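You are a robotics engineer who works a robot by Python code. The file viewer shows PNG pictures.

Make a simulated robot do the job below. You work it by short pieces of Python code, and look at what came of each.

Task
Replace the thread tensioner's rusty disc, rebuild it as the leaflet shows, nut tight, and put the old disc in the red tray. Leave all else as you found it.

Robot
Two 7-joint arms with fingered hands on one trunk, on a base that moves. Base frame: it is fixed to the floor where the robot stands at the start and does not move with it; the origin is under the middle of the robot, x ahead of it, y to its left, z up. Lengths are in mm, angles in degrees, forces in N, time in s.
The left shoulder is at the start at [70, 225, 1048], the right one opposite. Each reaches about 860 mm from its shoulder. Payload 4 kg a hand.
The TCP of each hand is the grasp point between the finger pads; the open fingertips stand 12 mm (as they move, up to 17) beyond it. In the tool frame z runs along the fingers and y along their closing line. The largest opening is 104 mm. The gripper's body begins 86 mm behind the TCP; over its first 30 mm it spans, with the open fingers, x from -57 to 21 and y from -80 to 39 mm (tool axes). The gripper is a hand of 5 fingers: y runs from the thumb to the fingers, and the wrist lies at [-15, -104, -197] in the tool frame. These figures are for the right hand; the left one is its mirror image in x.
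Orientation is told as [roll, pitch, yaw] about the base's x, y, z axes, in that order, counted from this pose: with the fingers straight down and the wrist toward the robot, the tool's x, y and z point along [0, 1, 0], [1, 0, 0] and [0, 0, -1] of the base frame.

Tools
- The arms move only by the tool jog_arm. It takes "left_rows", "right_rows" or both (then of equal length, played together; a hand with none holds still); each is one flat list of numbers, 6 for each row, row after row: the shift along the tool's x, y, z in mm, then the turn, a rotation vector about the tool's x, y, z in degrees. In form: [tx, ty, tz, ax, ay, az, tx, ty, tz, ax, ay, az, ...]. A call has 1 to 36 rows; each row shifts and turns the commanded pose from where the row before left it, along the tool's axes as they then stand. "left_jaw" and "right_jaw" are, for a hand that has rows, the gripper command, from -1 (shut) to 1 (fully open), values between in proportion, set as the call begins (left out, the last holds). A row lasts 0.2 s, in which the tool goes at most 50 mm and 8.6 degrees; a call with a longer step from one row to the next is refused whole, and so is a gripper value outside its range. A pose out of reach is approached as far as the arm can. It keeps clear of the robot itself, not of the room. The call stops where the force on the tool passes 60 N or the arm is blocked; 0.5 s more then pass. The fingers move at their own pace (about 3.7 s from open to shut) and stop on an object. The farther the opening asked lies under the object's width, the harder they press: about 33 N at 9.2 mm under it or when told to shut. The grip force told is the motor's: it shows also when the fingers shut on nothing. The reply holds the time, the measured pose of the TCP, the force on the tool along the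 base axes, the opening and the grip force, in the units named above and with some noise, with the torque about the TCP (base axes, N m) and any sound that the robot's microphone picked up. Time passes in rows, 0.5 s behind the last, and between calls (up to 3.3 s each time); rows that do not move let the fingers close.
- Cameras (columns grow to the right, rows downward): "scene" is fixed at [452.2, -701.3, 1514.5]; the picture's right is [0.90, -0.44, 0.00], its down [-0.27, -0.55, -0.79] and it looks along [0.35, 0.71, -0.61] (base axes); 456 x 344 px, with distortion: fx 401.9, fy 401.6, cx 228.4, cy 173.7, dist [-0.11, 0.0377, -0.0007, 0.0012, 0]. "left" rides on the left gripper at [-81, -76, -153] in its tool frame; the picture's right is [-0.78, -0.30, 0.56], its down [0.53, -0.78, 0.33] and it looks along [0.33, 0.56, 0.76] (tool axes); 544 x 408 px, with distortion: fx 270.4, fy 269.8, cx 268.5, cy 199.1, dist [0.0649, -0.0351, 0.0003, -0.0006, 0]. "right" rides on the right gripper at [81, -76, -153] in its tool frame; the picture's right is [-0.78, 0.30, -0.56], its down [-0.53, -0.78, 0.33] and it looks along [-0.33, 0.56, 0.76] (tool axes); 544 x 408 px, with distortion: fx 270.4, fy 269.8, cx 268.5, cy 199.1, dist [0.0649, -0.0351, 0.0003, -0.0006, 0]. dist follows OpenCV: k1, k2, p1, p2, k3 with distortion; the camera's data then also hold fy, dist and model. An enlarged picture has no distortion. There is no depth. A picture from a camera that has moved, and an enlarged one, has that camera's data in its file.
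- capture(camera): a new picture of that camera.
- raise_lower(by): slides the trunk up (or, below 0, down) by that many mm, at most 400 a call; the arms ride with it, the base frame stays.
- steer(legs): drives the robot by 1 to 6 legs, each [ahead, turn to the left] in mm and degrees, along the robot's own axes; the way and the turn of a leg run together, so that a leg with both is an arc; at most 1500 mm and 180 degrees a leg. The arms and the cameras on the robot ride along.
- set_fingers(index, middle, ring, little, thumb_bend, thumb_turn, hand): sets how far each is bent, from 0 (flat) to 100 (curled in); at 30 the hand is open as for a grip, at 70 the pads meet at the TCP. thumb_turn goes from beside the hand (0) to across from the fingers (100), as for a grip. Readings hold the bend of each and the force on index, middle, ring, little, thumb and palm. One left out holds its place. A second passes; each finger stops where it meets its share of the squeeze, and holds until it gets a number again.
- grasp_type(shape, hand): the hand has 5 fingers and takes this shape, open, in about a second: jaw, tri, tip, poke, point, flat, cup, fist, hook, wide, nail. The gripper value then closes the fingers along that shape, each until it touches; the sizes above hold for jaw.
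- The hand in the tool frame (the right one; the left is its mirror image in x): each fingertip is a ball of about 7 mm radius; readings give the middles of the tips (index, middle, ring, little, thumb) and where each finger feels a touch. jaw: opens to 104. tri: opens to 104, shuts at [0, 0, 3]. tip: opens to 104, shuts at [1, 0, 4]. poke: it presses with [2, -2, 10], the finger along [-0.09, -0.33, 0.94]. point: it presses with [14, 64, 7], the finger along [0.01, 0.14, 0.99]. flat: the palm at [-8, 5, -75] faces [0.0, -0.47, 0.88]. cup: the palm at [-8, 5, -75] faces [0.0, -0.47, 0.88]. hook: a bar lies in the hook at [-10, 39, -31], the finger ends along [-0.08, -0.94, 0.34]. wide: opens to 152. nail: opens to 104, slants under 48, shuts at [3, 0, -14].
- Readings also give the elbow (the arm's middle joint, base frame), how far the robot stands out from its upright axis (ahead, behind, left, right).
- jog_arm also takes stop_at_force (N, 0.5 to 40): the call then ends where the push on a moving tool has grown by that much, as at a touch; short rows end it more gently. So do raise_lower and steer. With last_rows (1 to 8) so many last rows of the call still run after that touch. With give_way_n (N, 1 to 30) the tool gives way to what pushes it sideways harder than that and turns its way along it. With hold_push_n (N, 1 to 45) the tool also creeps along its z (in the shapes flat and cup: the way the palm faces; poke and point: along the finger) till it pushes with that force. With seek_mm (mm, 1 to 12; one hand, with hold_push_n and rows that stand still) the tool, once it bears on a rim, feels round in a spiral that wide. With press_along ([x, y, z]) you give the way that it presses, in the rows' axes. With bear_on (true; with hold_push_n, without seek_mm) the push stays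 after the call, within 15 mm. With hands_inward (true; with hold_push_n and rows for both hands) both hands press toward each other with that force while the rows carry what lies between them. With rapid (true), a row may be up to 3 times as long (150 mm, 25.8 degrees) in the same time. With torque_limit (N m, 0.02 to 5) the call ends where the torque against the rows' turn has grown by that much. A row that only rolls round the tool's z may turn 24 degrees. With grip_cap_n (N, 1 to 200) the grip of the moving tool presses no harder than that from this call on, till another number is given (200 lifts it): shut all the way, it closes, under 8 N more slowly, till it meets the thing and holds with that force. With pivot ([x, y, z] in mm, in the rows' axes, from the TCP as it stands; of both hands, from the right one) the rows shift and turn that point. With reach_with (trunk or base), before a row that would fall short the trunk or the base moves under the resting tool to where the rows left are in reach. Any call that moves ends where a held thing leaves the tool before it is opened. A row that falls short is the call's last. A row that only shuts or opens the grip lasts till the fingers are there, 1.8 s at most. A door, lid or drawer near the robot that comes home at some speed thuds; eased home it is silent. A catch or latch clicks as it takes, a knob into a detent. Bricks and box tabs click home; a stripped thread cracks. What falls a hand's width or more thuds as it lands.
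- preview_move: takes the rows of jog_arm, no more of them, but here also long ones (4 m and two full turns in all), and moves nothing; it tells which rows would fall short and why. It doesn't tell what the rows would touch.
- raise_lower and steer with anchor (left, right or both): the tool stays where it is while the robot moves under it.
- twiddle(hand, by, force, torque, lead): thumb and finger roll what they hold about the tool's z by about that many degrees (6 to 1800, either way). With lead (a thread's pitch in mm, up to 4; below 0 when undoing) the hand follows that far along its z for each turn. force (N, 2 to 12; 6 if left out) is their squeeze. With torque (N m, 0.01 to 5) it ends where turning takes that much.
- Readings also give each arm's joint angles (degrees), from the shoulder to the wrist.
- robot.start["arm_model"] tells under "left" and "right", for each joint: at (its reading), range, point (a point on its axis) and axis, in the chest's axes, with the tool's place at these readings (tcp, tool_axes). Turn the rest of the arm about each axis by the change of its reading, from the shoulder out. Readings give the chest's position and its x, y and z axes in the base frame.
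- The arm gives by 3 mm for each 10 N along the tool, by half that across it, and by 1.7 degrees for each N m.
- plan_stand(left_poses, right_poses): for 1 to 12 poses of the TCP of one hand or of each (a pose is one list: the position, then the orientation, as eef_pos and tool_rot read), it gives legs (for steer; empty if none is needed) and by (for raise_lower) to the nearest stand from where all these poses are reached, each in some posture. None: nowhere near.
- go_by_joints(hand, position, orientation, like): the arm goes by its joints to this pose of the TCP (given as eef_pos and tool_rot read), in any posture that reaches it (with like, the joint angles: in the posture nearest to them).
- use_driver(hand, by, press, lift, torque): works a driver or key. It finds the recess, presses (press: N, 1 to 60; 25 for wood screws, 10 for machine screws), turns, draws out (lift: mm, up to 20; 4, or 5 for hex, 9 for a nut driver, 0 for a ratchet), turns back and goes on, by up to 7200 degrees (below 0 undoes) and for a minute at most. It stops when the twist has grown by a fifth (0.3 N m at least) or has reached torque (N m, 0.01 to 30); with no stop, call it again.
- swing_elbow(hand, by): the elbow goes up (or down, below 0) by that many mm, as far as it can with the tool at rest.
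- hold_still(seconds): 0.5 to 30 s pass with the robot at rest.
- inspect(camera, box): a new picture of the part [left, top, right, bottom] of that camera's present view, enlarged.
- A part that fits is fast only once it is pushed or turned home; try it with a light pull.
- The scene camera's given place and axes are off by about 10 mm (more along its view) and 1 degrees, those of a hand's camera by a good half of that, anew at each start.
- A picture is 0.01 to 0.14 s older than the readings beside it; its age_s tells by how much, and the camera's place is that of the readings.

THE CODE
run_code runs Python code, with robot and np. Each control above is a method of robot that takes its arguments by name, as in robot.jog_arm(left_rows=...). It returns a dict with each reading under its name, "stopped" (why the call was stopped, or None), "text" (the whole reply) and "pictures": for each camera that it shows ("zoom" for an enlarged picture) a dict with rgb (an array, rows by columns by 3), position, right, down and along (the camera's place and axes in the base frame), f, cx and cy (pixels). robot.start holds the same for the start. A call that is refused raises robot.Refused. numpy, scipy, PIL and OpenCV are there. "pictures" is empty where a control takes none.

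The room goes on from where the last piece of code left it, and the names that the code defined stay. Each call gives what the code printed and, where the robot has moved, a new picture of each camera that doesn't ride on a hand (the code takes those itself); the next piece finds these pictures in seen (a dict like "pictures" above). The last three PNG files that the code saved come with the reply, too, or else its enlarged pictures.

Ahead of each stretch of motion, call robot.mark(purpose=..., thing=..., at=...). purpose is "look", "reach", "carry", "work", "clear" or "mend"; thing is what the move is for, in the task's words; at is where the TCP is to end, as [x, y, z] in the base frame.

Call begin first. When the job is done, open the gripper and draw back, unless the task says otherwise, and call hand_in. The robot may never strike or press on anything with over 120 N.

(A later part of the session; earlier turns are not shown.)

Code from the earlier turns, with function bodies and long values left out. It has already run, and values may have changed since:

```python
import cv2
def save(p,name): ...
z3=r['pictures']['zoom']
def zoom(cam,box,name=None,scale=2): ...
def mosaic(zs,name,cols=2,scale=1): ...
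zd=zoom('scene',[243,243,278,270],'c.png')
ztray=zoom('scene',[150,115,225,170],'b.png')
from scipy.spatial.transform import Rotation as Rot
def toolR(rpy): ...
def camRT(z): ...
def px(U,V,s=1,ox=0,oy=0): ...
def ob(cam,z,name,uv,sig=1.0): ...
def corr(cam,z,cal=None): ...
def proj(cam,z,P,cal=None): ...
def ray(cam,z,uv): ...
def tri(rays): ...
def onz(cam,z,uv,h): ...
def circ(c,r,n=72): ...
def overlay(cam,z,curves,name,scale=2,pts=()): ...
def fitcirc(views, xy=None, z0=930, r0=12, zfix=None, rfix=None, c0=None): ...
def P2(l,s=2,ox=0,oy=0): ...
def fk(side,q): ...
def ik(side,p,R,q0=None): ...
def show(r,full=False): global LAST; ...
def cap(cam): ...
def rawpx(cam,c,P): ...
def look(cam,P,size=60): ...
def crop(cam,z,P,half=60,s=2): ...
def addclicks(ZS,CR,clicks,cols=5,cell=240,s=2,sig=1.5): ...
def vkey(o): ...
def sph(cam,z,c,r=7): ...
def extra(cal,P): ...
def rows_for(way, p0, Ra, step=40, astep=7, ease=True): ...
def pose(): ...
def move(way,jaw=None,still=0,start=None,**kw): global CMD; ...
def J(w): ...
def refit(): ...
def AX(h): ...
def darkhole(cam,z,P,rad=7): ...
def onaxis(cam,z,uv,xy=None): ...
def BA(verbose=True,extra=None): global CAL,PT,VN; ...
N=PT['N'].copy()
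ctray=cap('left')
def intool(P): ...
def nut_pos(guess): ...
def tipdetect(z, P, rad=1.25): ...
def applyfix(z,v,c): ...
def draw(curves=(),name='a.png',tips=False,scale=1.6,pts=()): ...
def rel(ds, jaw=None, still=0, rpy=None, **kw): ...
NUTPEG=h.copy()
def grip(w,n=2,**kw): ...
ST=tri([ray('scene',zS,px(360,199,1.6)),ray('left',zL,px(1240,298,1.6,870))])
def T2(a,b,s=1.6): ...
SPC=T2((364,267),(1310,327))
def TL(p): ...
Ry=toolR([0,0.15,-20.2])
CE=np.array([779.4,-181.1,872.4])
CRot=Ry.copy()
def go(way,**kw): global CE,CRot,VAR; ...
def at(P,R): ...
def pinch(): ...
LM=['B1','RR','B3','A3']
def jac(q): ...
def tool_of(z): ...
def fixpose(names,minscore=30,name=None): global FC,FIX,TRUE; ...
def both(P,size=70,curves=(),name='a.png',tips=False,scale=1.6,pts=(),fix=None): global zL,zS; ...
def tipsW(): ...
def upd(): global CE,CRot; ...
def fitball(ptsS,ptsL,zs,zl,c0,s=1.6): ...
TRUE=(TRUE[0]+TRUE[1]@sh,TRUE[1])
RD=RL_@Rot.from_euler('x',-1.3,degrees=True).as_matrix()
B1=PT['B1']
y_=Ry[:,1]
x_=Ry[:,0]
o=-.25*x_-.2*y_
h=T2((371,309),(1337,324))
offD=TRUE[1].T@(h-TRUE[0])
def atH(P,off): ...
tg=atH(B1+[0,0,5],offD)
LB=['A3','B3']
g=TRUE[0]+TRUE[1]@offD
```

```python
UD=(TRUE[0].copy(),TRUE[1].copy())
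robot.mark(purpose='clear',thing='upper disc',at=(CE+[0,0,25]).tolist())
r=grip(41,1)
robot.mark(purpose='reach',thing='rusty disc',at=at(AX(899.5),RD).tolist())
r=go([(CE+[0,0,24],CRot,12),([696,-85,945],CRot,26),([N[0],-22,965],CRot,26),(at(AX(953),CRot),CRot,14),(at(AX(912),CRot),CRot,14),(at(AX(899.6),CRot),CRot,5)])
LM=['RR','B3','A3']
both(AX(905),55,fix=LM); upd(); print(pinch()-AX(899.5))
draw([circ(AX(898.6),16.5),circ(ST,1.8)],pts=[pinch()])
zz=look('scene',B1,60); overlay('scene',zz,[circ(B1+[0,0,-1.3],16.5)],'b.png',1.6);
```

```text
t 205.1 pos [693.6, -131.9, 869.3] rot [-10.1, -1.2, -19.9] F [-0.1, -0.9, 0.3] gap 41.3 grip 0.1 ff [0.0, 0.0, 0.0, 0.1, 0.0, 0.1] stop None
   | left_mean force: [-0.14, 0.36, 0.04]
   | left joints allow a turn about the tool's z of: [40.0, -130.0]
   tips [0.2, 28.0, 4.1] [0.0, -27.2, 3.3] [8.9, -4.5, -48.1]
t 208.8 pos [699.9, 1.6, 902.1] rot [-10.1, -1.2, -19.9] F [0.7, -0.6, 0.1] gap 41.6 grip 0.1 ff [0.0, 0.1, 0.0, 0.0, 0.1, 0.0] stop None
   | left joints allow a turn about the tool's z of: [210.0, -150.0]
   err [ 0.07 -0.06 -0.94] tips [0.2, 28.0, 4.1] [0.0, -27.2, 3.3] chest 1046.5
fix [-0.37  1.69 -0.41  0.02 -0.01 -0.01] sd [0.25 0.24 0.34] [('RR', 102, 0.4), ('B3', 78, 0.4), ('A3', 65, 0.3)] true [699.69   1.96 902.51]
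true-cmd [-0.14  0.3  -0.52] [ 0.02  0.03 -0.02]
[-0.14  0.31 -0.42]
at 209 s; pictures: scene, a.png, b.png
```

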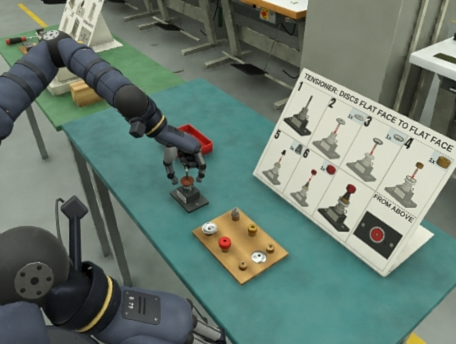

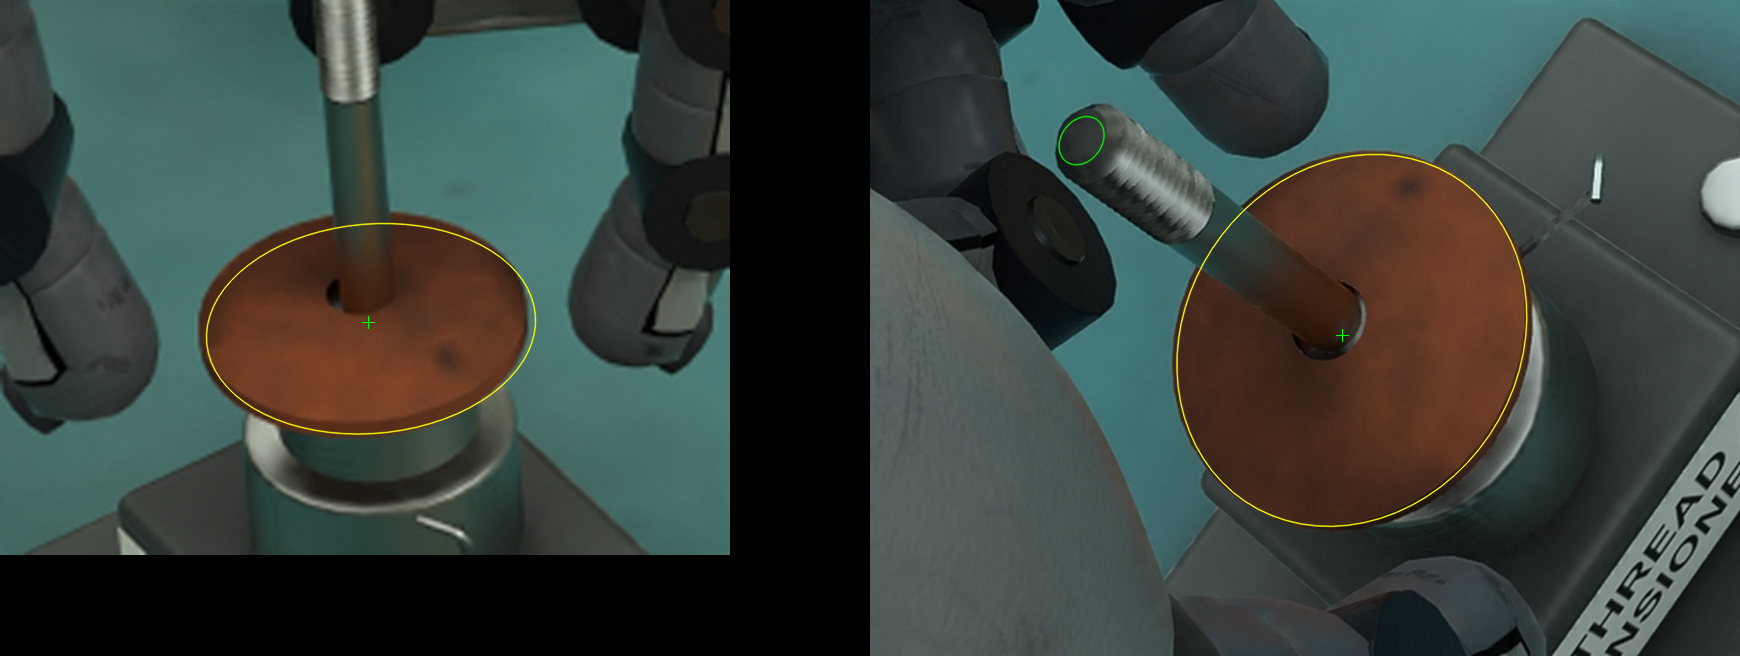

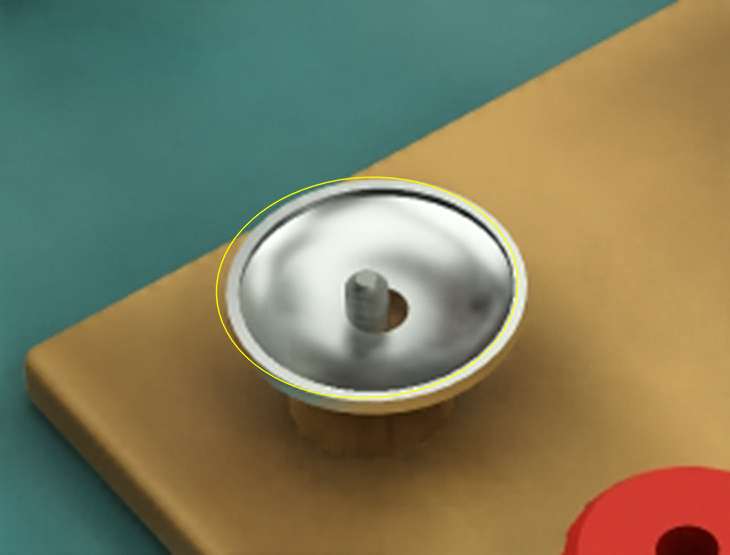

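```python
r=grip(0,1,grip_cap_n=4)
both(AX(905),55,fix=LM); upd(); print(pinch())
draw([circ(AX(898.6),16.5)],pts=[pinch()],name='c.png')
ff=r['left_finger forces']
if min(ff[0],ff[4])>2.5 and r['left_fingertips'][0][1]-r['left_fingertips'][4][1]>42:
    robot.mark(purpose='carry',thing='rusty disc',at=[785,225,860])
    r=go([(CE-.5*y_+[0,0,3],CRot,3.1),(CE-.9*y_+[0,0,22],CRot,4)],stop_at_force=3)
    both(AX(925),55,fix=LM); upd(); print(pinch())
    draw([circ(pinch()+[0,0,-.5],16.5)],pts=[pinch()],name='a.png')
```

```text
t 210.1 pos [699.9, 1.6, 902.2] rot [-10.1, -1.2, -19.9] F [0.5, -0.2, 0.0] gap 31.2 grip 4.2 ff [3.1, 0.0, 0.1, 0.0, 3.2, 0.0] stop None
   | left_mean force: [0.03, -0.05, -0.06]
   | left_touch: [[-0.1, 18.3, 4.5], -, -, -, [-1.8, -15.3, 2.1]]
   | left joints allow a turn about the tool's z of: [210.0, -150.0]
   tips [0.8, 23.0, 3.5] [0.0, -20.6, 3.0] [8.9, -4.6, -51.7]
fix [-0.37  1.61 -0.42  0.02 -0.   -0.01] sd [0.25 0.24 0.34] [('RR', 109, 0.4), ('B3', 83, 0.3), ('A3', 81, 0.2)] true [699.69   1.97 902.6 ]
true-cmd [-0.01  0.01  0.09] [-0.01  0.01  0.01]
[700.01   1.21 899.17]
t 211.8 pos [699.2, 2.8, 924.5] rot [-9.9, -1.0, -20.1] F [0.0, -0.2, 0.7] gap 31.1 grip 3.4 ff [3.2, 0.0, 0.0, 0.0, 3.1, 0.1] stop None
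   | left_touch: [[-0.4, 18.6, 3.4], -, -, -, [-0.6, -14.9, 2.3]]
   | left joints allow a turn about the tool's z of: [200.0, -150.0]
   err [ 0.36  0.52 -0.11] tips [0.8, 23.0, 3.5] [0.0, -20.6, 3.0] chest 1046.5
fix [-1.16  0.22  0.05 -0.02  0.02  0.01] sd [0.26 0.25 0.35] [('RR', 107, 0.7), ('B3', 82, 0.3), ('A3', 79, 0.2)] true [698.74   1.92 924.04]
true-cmd [-0.1  -0.36 -0.57] [ 0.04 -0.12 -0.03]
[699.07   1.16 920.6 ]
at 212 s; pictures: scene, c.png, a.png
```

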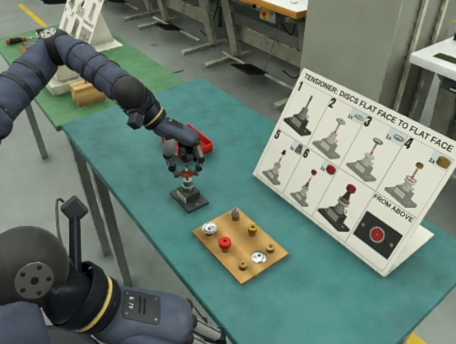

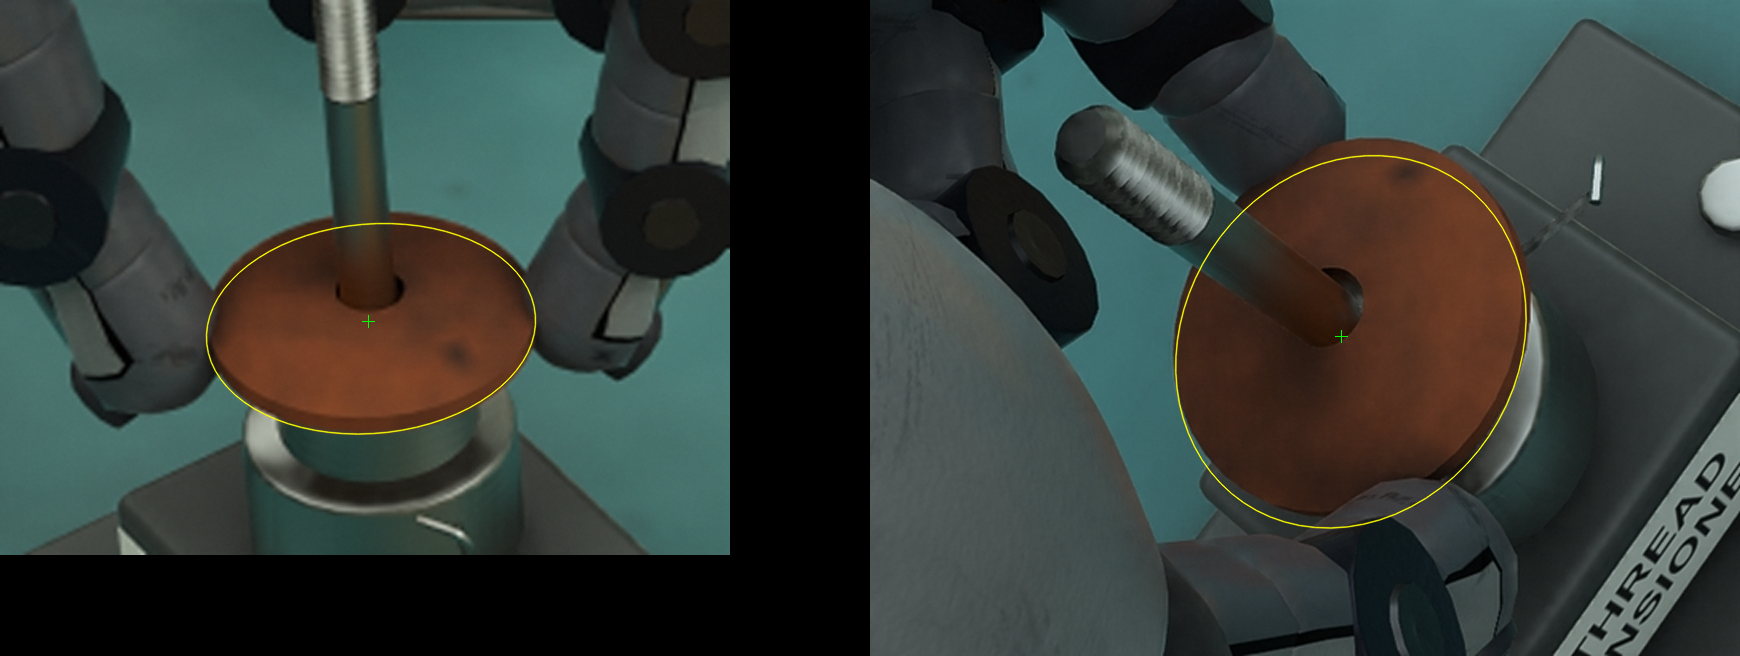

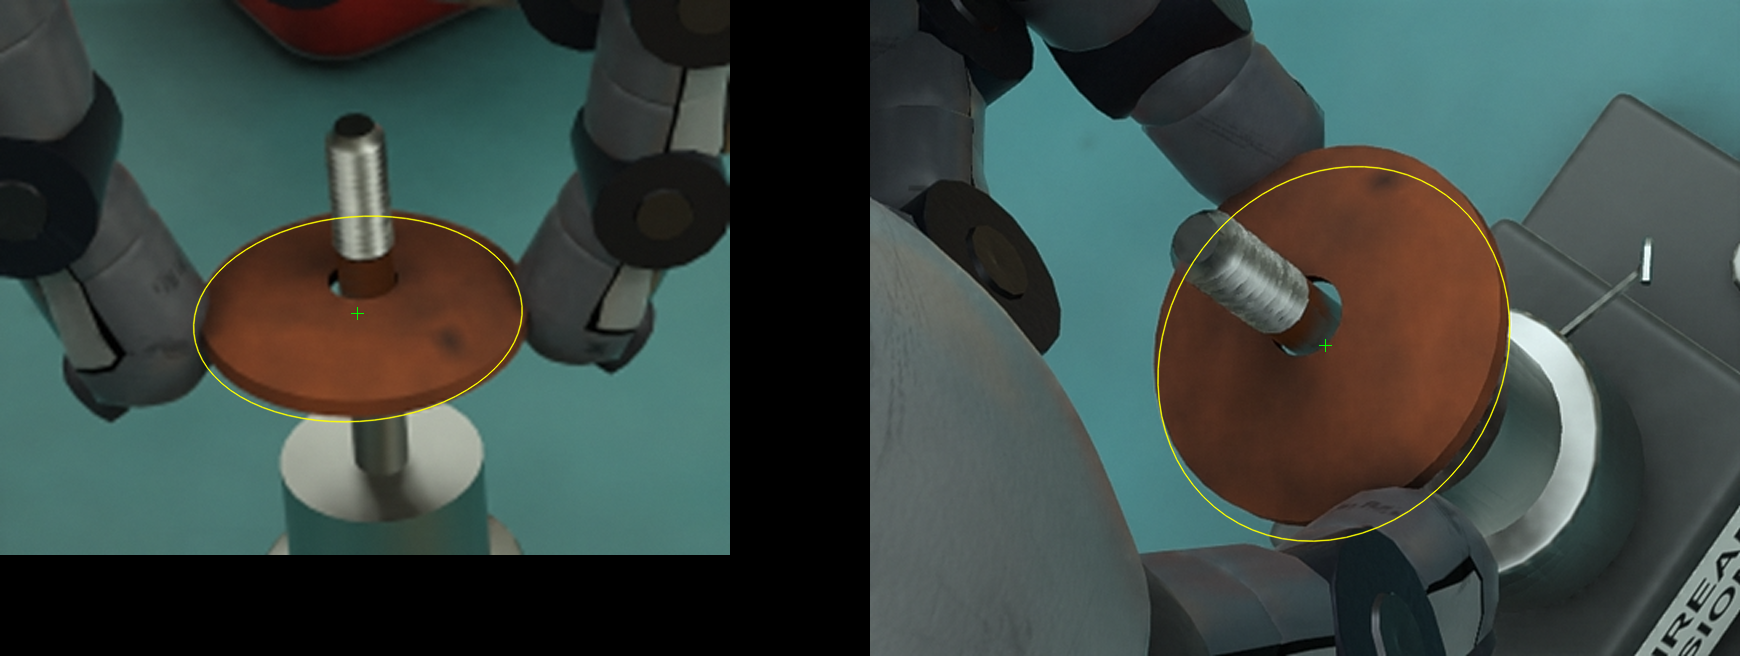

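```python
o=.15*x_+.3*y_
r=go([(CE+o+[0,0,2],CRot,2.1),(CE+o+[0,0,10],CRot,2),(CE+o+[0,0,34],CRot,4)],stop_at_force=2)
both(AX(950),55,fix=LM); upd(); print(pinch())
draw([circ(pinch()+[0,0,-.5],16.5)],pts=[pinch()],name='a.png')
def rawray(cam,c,uv):
    K=np.array([[c['f'],0,c['cx']],[0,c['fy'],c['cy']],[0,0,1]]); n=cv2.undistortPoints(np.array([[uv]],float),K,np.array(c['dist'],float)).ravel()
    R,t=corr(cam,c); d=R@np.r_[n,1]; return t,d/np.linalg.norm(d)
TC=np.array([tri([ray('scene',ztray,px(*a,2)),rawray('left',ctray,b)]) for a,b in [((135,255),(287,73)),((470,120),(353,18)),((770,345),(411,72)),((415,505),(330,138))]])
print(TC,TC.mean(0))
print('tray foot',onaxis('scene',ztray,px(764,450,2),TC[2]))
Dc=PT['D']; print('new disc',Dc,fitcirc([('scene',zd,P2([(218,345),(250,262),(330,205),(415,189),(510,210),(590,272),(617,350),(585,430),(500,489),(415,503),(320,482),(245,422)]))],xy=Dc[:2],z0=850))
print('peg foot',fitcirc([('scene',zd,P2([(593,200),(630,250),(700,273),(770,256),(806,205)]))],xy=PT['A3'][:2],z0=848))
print('board',[onz('scene',z3,(u,v),847.7) for u,v in [(45,119),(216,27),(413,204),(234,321)]])
```

```text
t 214.4 pos [699.6, 1.6, 956.9] rot [-10.1, -1.1, -20.0] F [0.3, -0.7, 0.2] gap 31.1 grip 4.4 ff [3.1, 0.0, 0.0, 0.0, 3.0, 0.0] stop None
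   | left_touch: [[-0.8, 18.1, 2.7], -, -, -, [-0.4, -15.6, 1.5]]
   | left joints allow a turn about the tool's z of: [200.0, -150.0]
   err [ 0.53 -0.36 -1.14] tips [0.8, 23.0, 3.5] [0.0, -20.6, 3.0] chest 1046.1
fix [-0.31  1.01 -0.05  0.02  0.01 -0.04] sd [0.27 0.25 0.36] [('RR', 109, 0.2), ('B3', 73, 0.2), ('A3', 88, 0.1)] true [698.64   1.85 957.57]
true-cmd [-0.43 -0.11 -0.47] [-0.12  0.06  0.07]
[698.98   1.08 954.14]
[[720.48 259.64 871.72]
 [816.82 282.92 867.99]
 [838.49 153.14 874.04]
 [745.06 135.16 867.95]] [780.21 207.72 870.43]
tray foot [836.66 153.96 844.05]
new disc [ 759.75 -241.51  852.55] (array([ 759.75, -241.51,  849.42]), np.float64(16.43231805196156), np.float64(0.27742165311683886))
peg foot (array([ 789.88, -236.68,  847.94]), np.float64(9.108777892738729), np.float64(0.09095666397861898))
board [array([ 662.39, -110.  ,  847.7 ]), array([788.86, -86.01, 847.7 ]), array([ 820.82, -261.51,  847.7 ]), array([ 695.2 , -284.83,  847.7 ])]
at 214 s; pictures: scene, a.png
```

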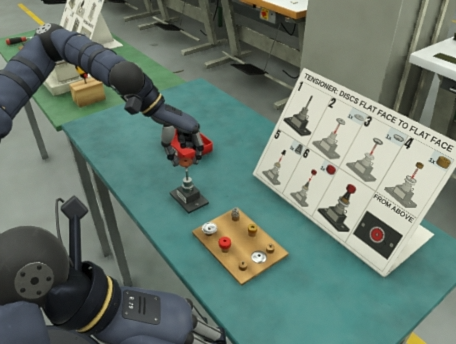

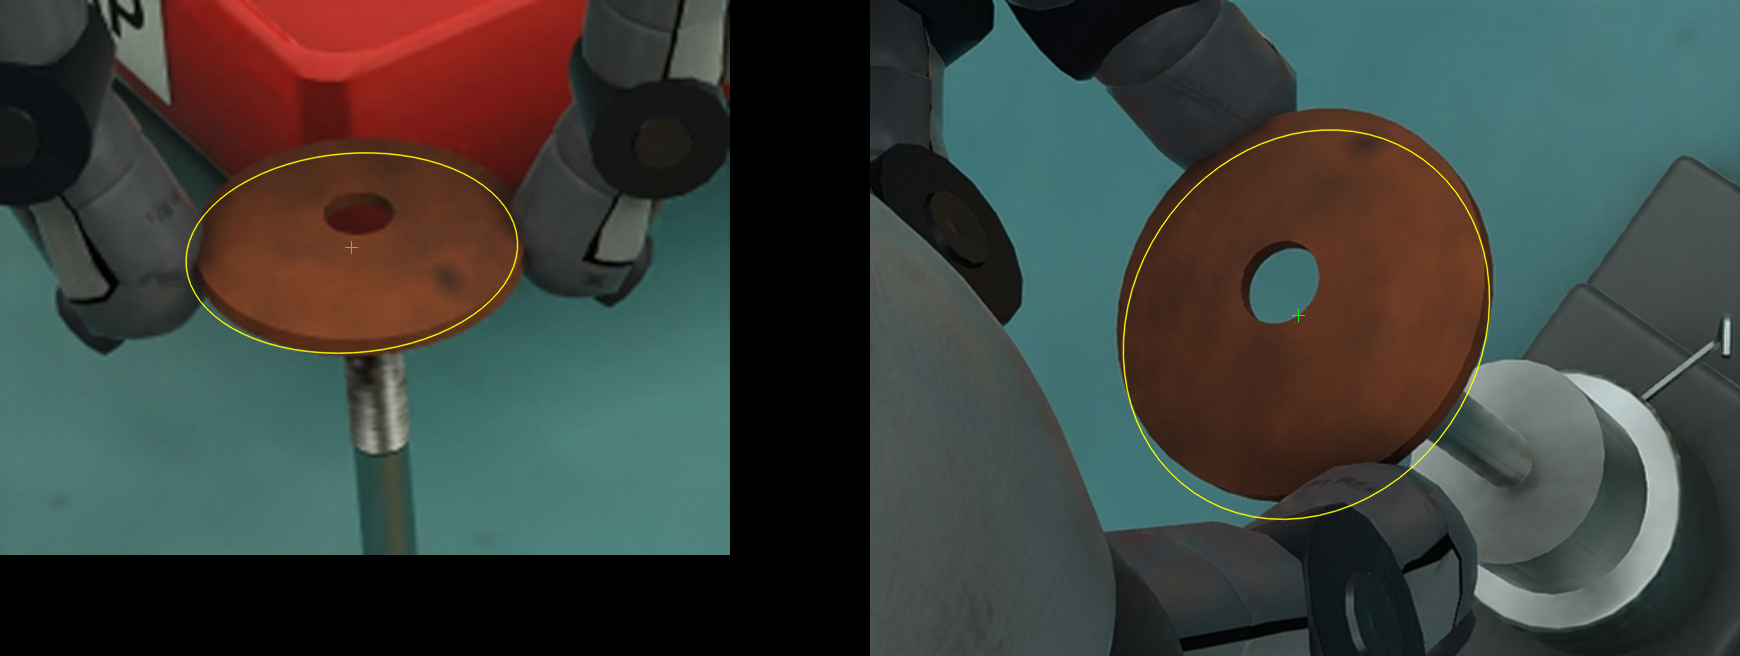

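```python
RT_=toolR([0,0,-25])@Rot.from_euler('y',-4,degrees=True).as_matrix()
TR=np.array([778,207.])
robot.mark(purpose='carry',thing='rusty disc',at=at([*TR,855],RT_).tolist())
Rm=CRot@Rot.from_rotvec(.5*Rot.from_matrix(CRot.T@RT_).as_rotvec()).as_matrix()
r=go([(CE+[4,11,2],CRot,12),([745,120,950],Rm,24),(at([TR[0]-4,TR[1]-10,902],RT_),RT_,24),(at([*TR,880],RT_),RT_,13)])
assert r['stopped'] is None and r['left_finger_gap']>26
r=go([(at([*TR,855],RT_),RT_,4.5)],stop_at_force=2.5)
both(np.r_[TR,858],130)
```

```text
t 217.4 pos [776.6, 209.7, 883.7] rot [-3.8, 0.4, -24.9] F [-0.4, 0.4, -0.7] gap 31.1 grip 4.0 ff [3.4, 0.0, 0.0, 0.0, 3.5, 0.0] stop None
   | left_touch: [[-1.6, 17.9, 2.3], -, -, -, [-1.4, -14.4, 2.2]]
   | left joints allow a turn about the tool's z of: [120.0, -180.0]
   err [-1.05  2.27  0.21] tips [0.8, 23.0, 3.5] [0.0, -20.6, 3.0] chest 1046.8
t 219.1 pos [775.1, 207.5, 858.2] rot [-3.8, 0.4, -24.9] F [0.7, 0.4, 0.1] gap 31.1 grip 3.7 ff [3.4, 0.0, 0.1, 0.1, 3.4, 0.0] stop None
   | left_touch: [[-1.0, 17.6, 2.1], -, -, -, [-0.9, -15.1, 2.2]]
   | left joints allow a turn about the tool's z of: [150.0, -180.0]
   err [-2.55  0.07 -0.29] tips [0.8, 23.0, 3.5] [0.0, -20.6, 3.0] chest 1046.8
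at 219 s; pictures: scene, a.png
```

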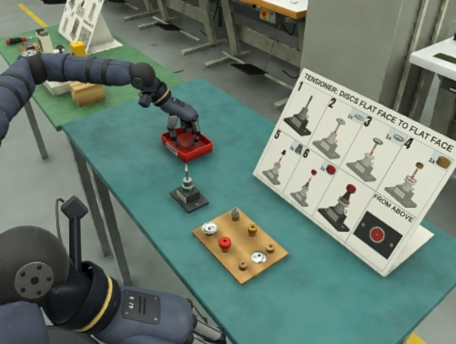

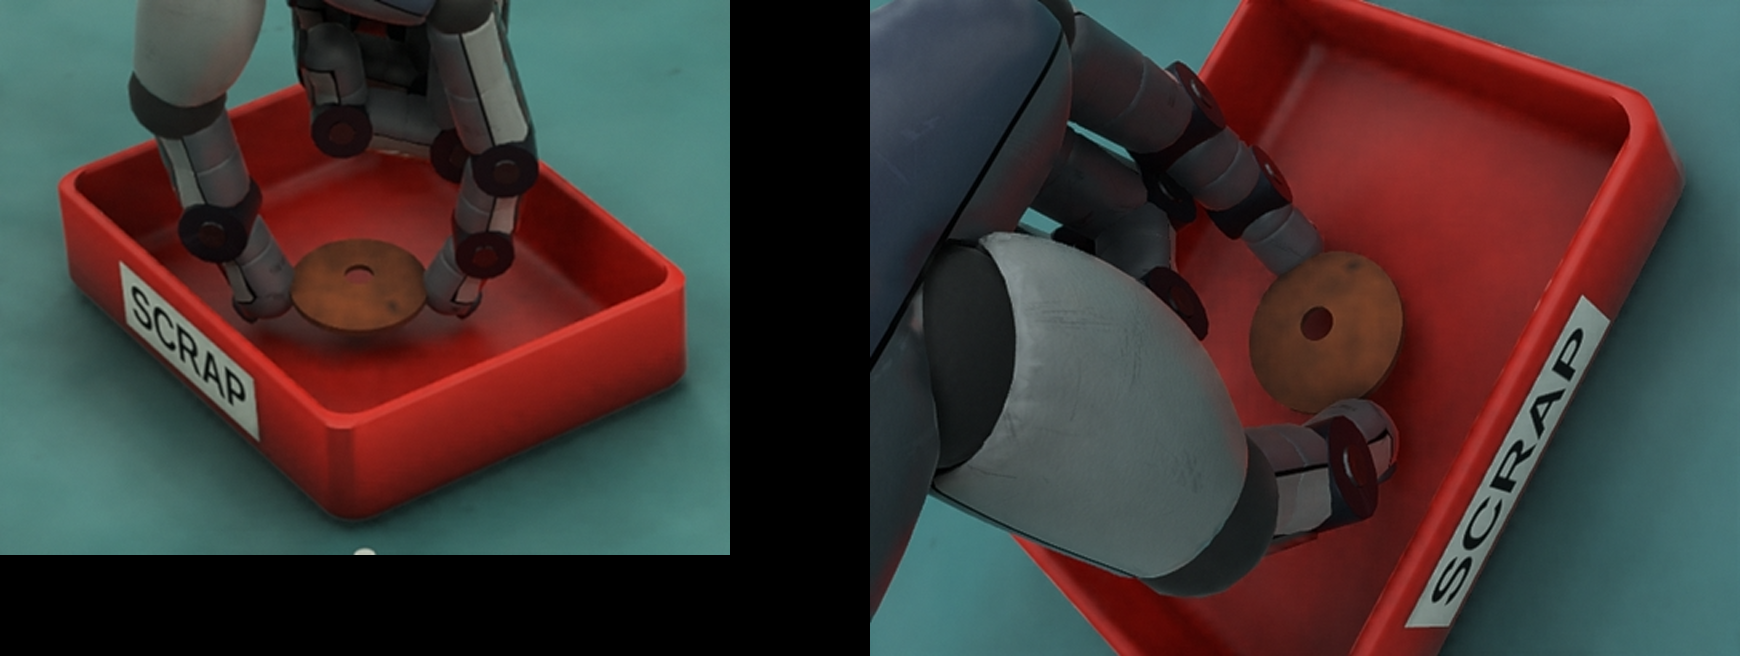

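```python
robot.mark(purpose='clear',thing='rusty disc',at=(CE+[0,0,60]).tolist())
r=grip(40,1)
RN=toolR([0,0,-48]); Rm=toolR([0,0,-33]); Rm2=toolR([0,0,-42])
robot.mark(purpose='reach',thing='new disc',at=[float(Dc[0]),float(Dc[1]),845])
r=go([(CE+[0,0,48],CRot,16),([775,110,975],Rm,32),([768,-110,985],Rm2,40),([Dc[0],Dc[1]+10,935],RN,30)])
r=show(robot.grasp_type(shape='nail',hand='left')); print(r['left_fingertips'])
r=go([([Dc[0],Dc[1],885],RN,5.5)],jaw=J(44))
print(r['left_fingertips'],r['left_bend'])
both(np.r_[Dc[:2],885],120,fix=['A3','B3']); upd()
draw([],tips=True)
zz=look('scene',np.r_[TR,850],120); overlay('scene',zz,[],'b.png',1.3);
```

```text
t 220.4 pos [775.5, 207.3, 858.7] rot [-3.8, 0.3, -24.9] F [0.2, -0.3, 0.0] gap 39.6 grip 0.1 ff [0.0, 0.0, 0.1, 0.0, 0.0, 0.1] stop None
   | left_mean force: [0.24, -0.03, -0.16]
   | left joints allow a turn about the tool's z of: [150.0, -180.0]
   tips [0.2, 27.7, 3.9] [0.4, -27.7, 2.6] [9.3, -4.6, -47.6]
t 224.7 pos [759.0, -229.4, 935.2] rot [0.3, 0.0, -47.7] F [0.3, -0.5, -0.5] gap 39.8 grip 0.0 ff [0.1, 0.0, 0.0, 0.1, 0.1, 0.0] stop None
   | left joints allow a turn about the tool's z of: [60.0, -100.0]
   err [-0.75  2.11  0.2 ] tips [0.2, 27.7, 3.9] [0.4, -27.7, 2.6] chest 1046.1
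t 225.6 pos [759.3, -229.6, 934.8] rot [0.3, 0.0, -47.7] F [-0.1, -0.2, 0.3] gap 103.4 grip 0.0 ff [0.0, 0.0, 0.0, 0.1, 0.1, 0.1] stop None
[[-0.5, 57.7, 1.7], [9.1, -4.3, -47.1], [25.5, -7.1, -55.6], [37.5, -9.3, -60.9], [-0.6, -59.1, 2.1]]
t 227.9 pos [761.4, -241.7, 884.9] rot [0.3, 0.1, -47.7] F [0.2, 0.0, 0.1] gap 44.1 grip 0.0 ff [0.0, 0.0, 0.0, 0.0, 0.0, 0.0] stop None
   | left joints allow a turn about the tool's z of: [60.0, -90.0]
   err [ 1.65 -0.19 -0.1 ] tips [-1.1, 29.0, -13.8] [-0.2, -30.2, -14.9] chest 1046.1
[[-1.1, 29.0, -13.8], [9.1, -4.3, -47.1], [23.7, -7.0, -55.4], [35.9, -8.5, -62.1], [-0.2, -30.2, -14.9]] [62.0, 93.0, 95.0, 96.0, 40.0, 100.0]
fix [ 0.13  2.21 -0.76  0.    0.01  0.03] sd [0.24 0.09 0.4 ] [('A3', 72, 0.8), ('B3', 57, 0.5)] true [ 760.11 -240.88  884.46]
true-cmd [ 0.37  0.63 -0.54] [ 0.18 -0.31  0.35]
at 228 s; pictures: scene, a.png, b.png
```

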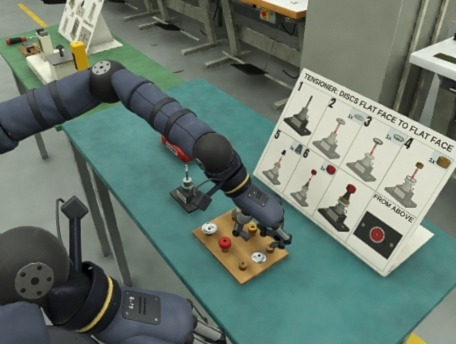

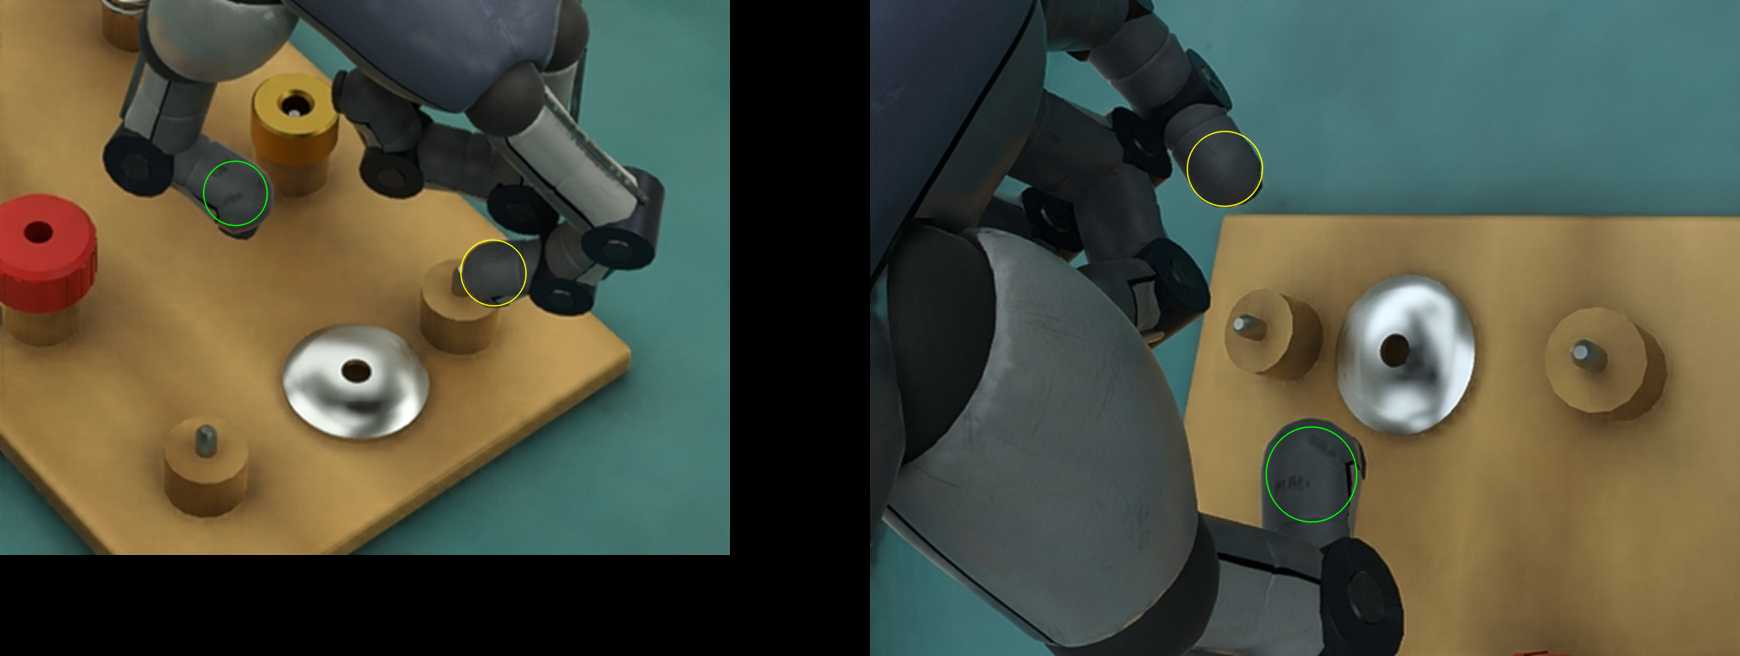

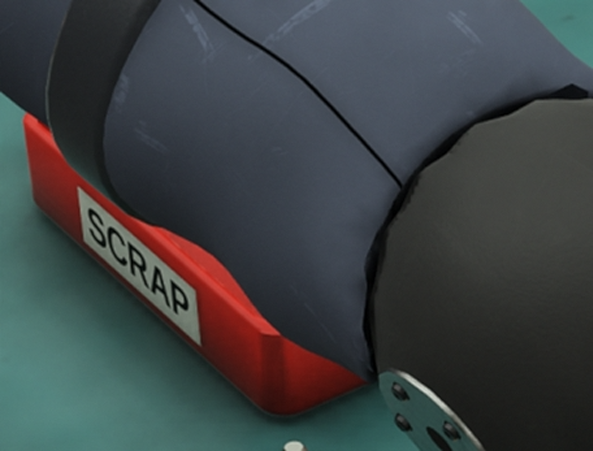

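```python
k1=T2((391,177),(1184,277)); k2=T2((523,212),(1148,140)); k3=T2((563,298),(1238,135))
print('A3 in tool',TRUE[1].T@(PT['A3']-TRUE[0]), 'A2',TRUE[1].T@(SPC-TRUE[0]),'nut',TRUE[1].T@(NUTPEG-TRUE[0]))
def ontool(cam,z,uv,x):
    t,d=ray(cam,z,uv); t=TRUE[1].T@(t-TRUE[0]); d=TRUE[1].T@d; return t+d*(x-t[0])/d[0]
print('ring dip',[ontool('left',zL,px(1058,212,1.6,870),x) for x in (17,19)])
both(TL([8,0,-22]),75,fix=['A3','B3'],scale=1.6)
tw=tipsW()
mosaic([overlay(cam,look(cam,t,36),[],None,1.3) for t in tw for cam in('scene','left')],'b.png')
zR=look('right',np.r_[Dc[:2],875],110)
if zR is not None: overlay('right',zR,[],'c.png',2)
```

```text
pt [ 765.18 -241.23  913.67] tool [  3.69   3.71 -29.18] miss 0.19
pt [ 785.28 -262.51  913.23] tool [  4.21  32.97 -28.7 ] miss 0.7
pt [ 790.53 -271.53  888.93] tool [ 1.86 43.14 -4.4 ] miss 5.49
A3 in tool [24.72 16.92 18.08] A2 [ 56.17 -33.99  14.14] nut [ -7.5  -74.15   7.96]
ring dip [array([ 17.  ,  20.98, -40.62]), array([ 19.  ,  23.03, -38.26])]
fix [ 0.13  2.21 -0.77  0.    0.02  0.03] sd [0.24 0.09 0.4 ] [('A3', 67, 0.8), ('B3', 61, 0.5)] true [ 760.11 -240.89  884.46]
at 228 s; pictures: a.png, b.png, c.png
```

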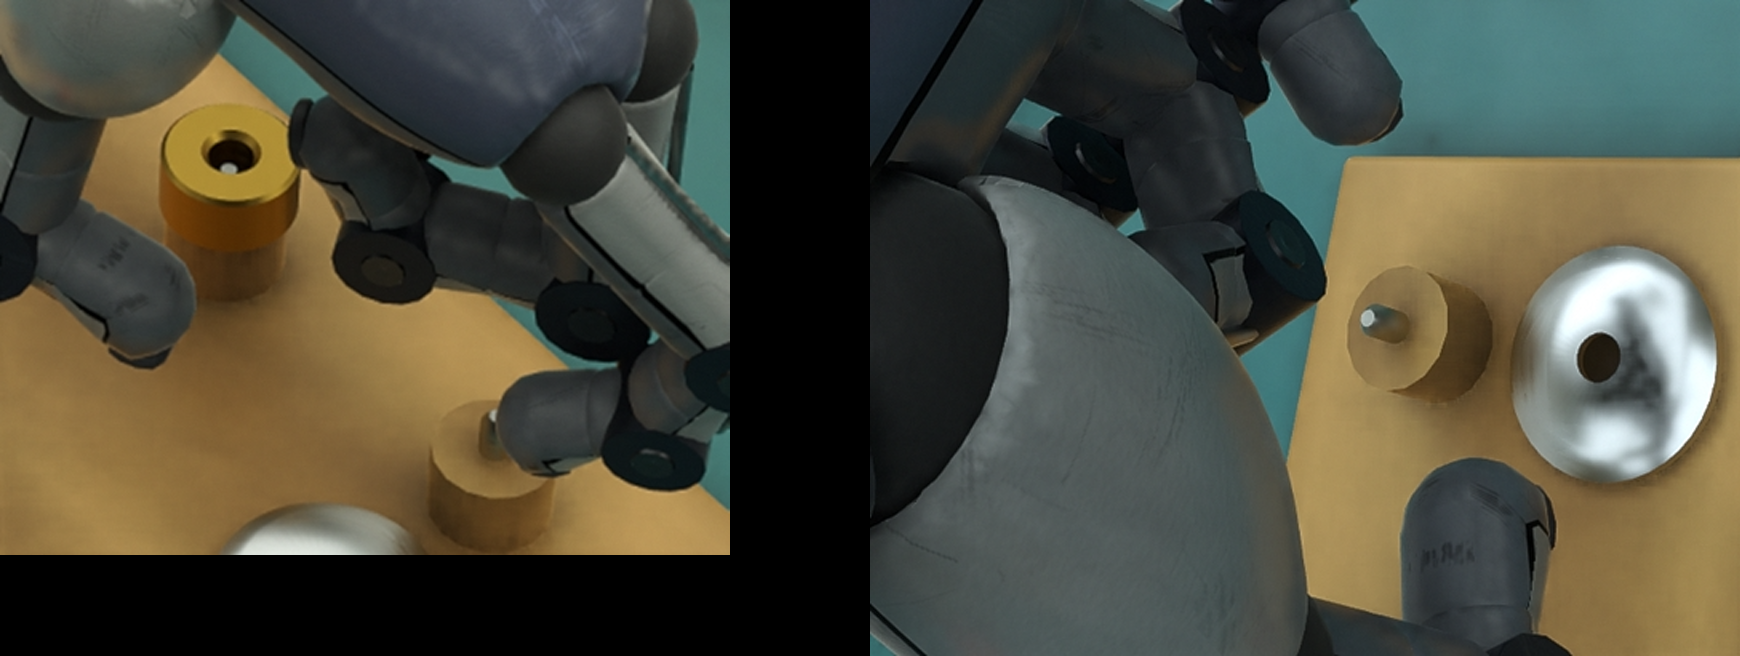

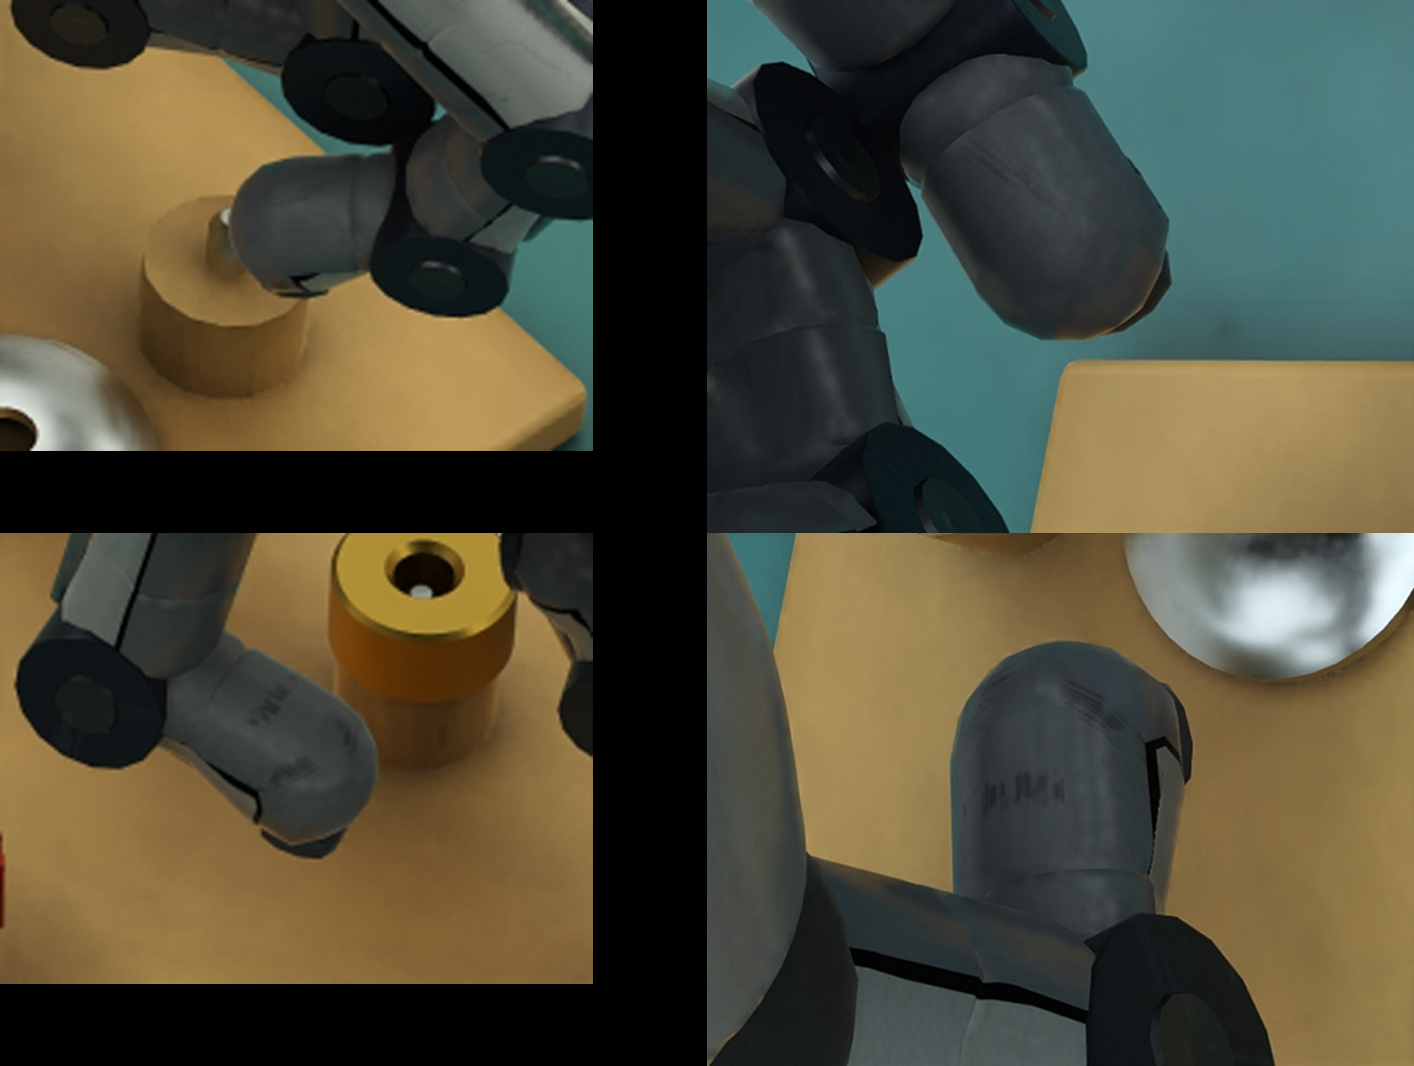

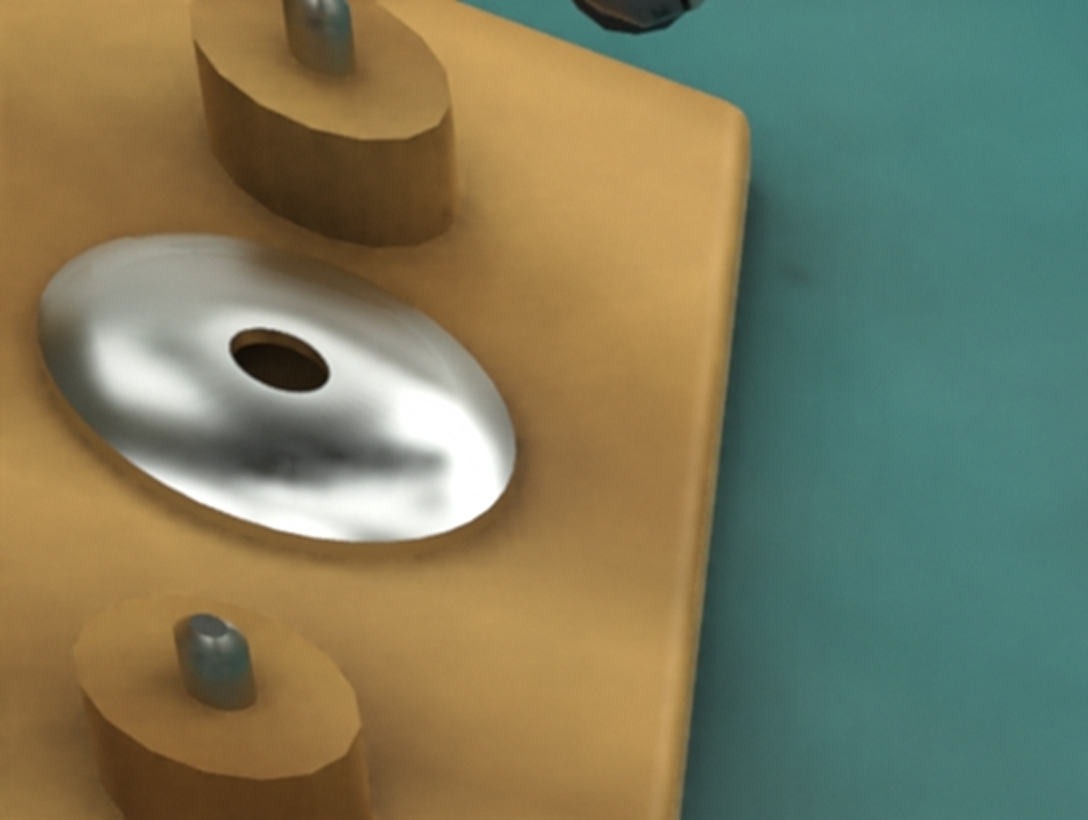

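```python
both(np.r_[Dc[:2],885],120,fix=['A3','B3'])
k=T2((137,165),(1365,595)); a=T2((494,272),(1225,168)); b=T2((238,197),(1312,468))
k=T2((620,247),(1208,77))
print(ontool('scene',zS,px(562,298,1.6),-8.5))
draw([],pts=[a,b,k])
```

```text
fix [ 0.13  2.21 -0.77  0.    0.02  0.03] sd [0.24 0.09 0.4 ] [('A3', 72, 0.8), ('B3', 65, 0.5)] true [ 760.12 -240.88  884.46]
pt [ 720.69 -207.79  906.67] tool [ -6.71 -50.99 -22.32] miss 0.37
pt [ 778.92 -263.17  898.21] tool [ -1.02  29.16 -13.72] miss 0.29
pt [ 740.   -219.48  898.6 ] tool [ -0.36 -29.35 -14.18] miss 0.22
pt [ 796.79 -278.08  902.55] tool [  2.16  52.22 -18.01] miss 15.06
[ -8.5   45.81 -20.57]
at 228 s; pictures: a.png
```

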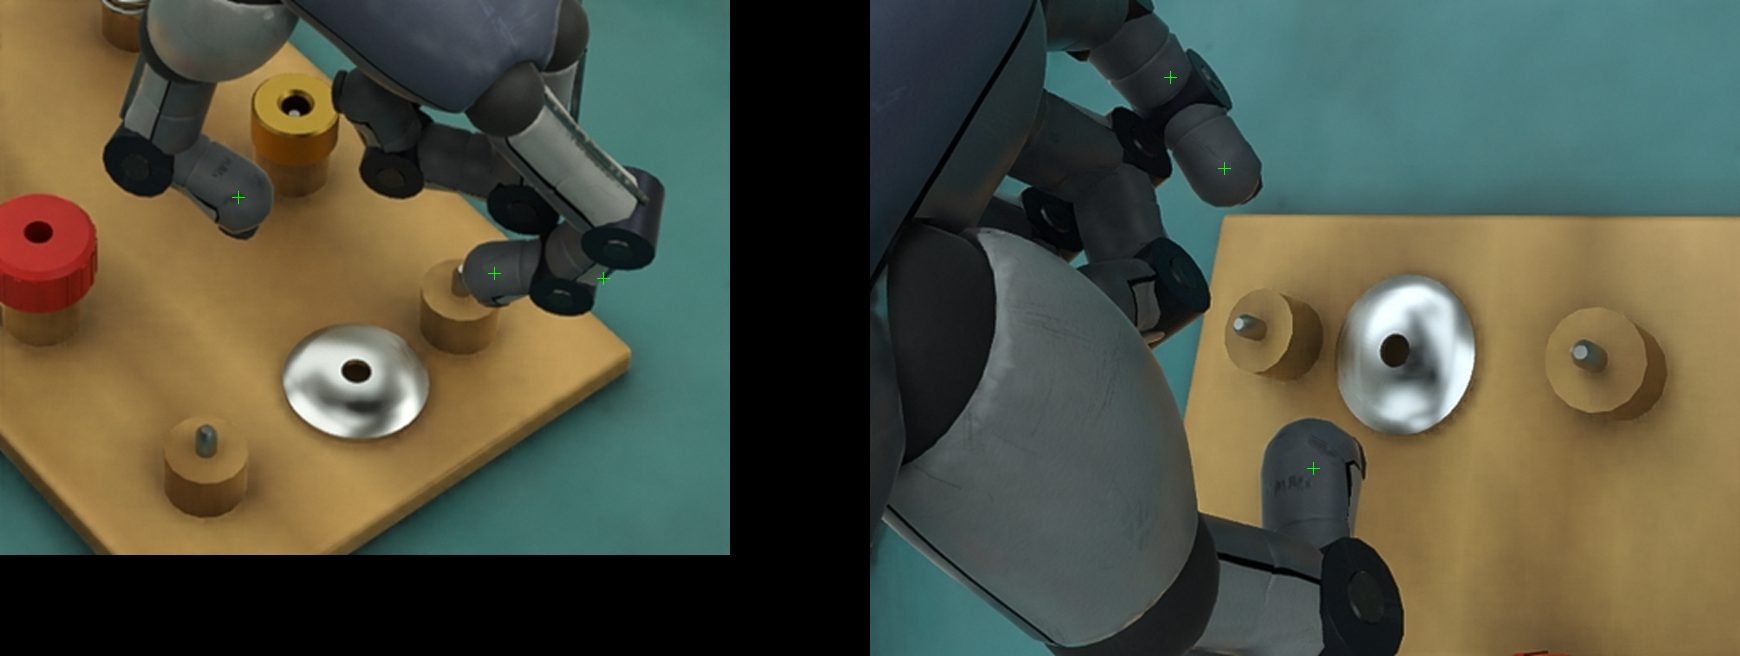

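```python
RN=toolR([0,0,-58]); PIN=np.array([-1.1,0,-6.])
r=go([(at([Dc[0],Dc[1],876],RN),RN,8),(at([Dc[0],Dc[1],852.5],RN),RN,6)],jaw=J(41))
both(np.r_[Dc[:2],856],75,fix=['B3']); upd(); print(pinch()-Dc)
draw([circ([Dc[0],Dc[1],849.4],16.45),circ(Dc,3.4)],tips=True)
zR=look('right',np.r_[Dc[:2],856],130); overlay('right',zR,[],'c.png',2);
```

```text
t 229.5 pos [759.1, -241.0, 846.3] rot [-0.3, 0.3, -58.0] F [0.3, -0.2, -0.1] gap 41.6 grip 0.2 ff [0.1, 0.0, 0.0, 0.0, 0.1, 0.0] stop None
   | left joints allow a turn about the tool's z of: [50.0, -110.0]
   err [-1.58 -0.07 -0.2 ] tips [-0.9, 28.2, -13.6] [-0.8, -27.4, -15.0] chest 1046.1
fix [ 0.82  1.33  0.33 -0.    0.   -0.  ] sd [0.32 0.2  0.63] [('B3', 88, 0.2)] true [ 759.91 -240.59  845.49]
true-cmd [-0.77  0.34 -1.01] [ 0.04  0.33 -0.04]
[-0.74  0.34 -1.06]
at 230 s; pictures: scene, a.png, c.png
```

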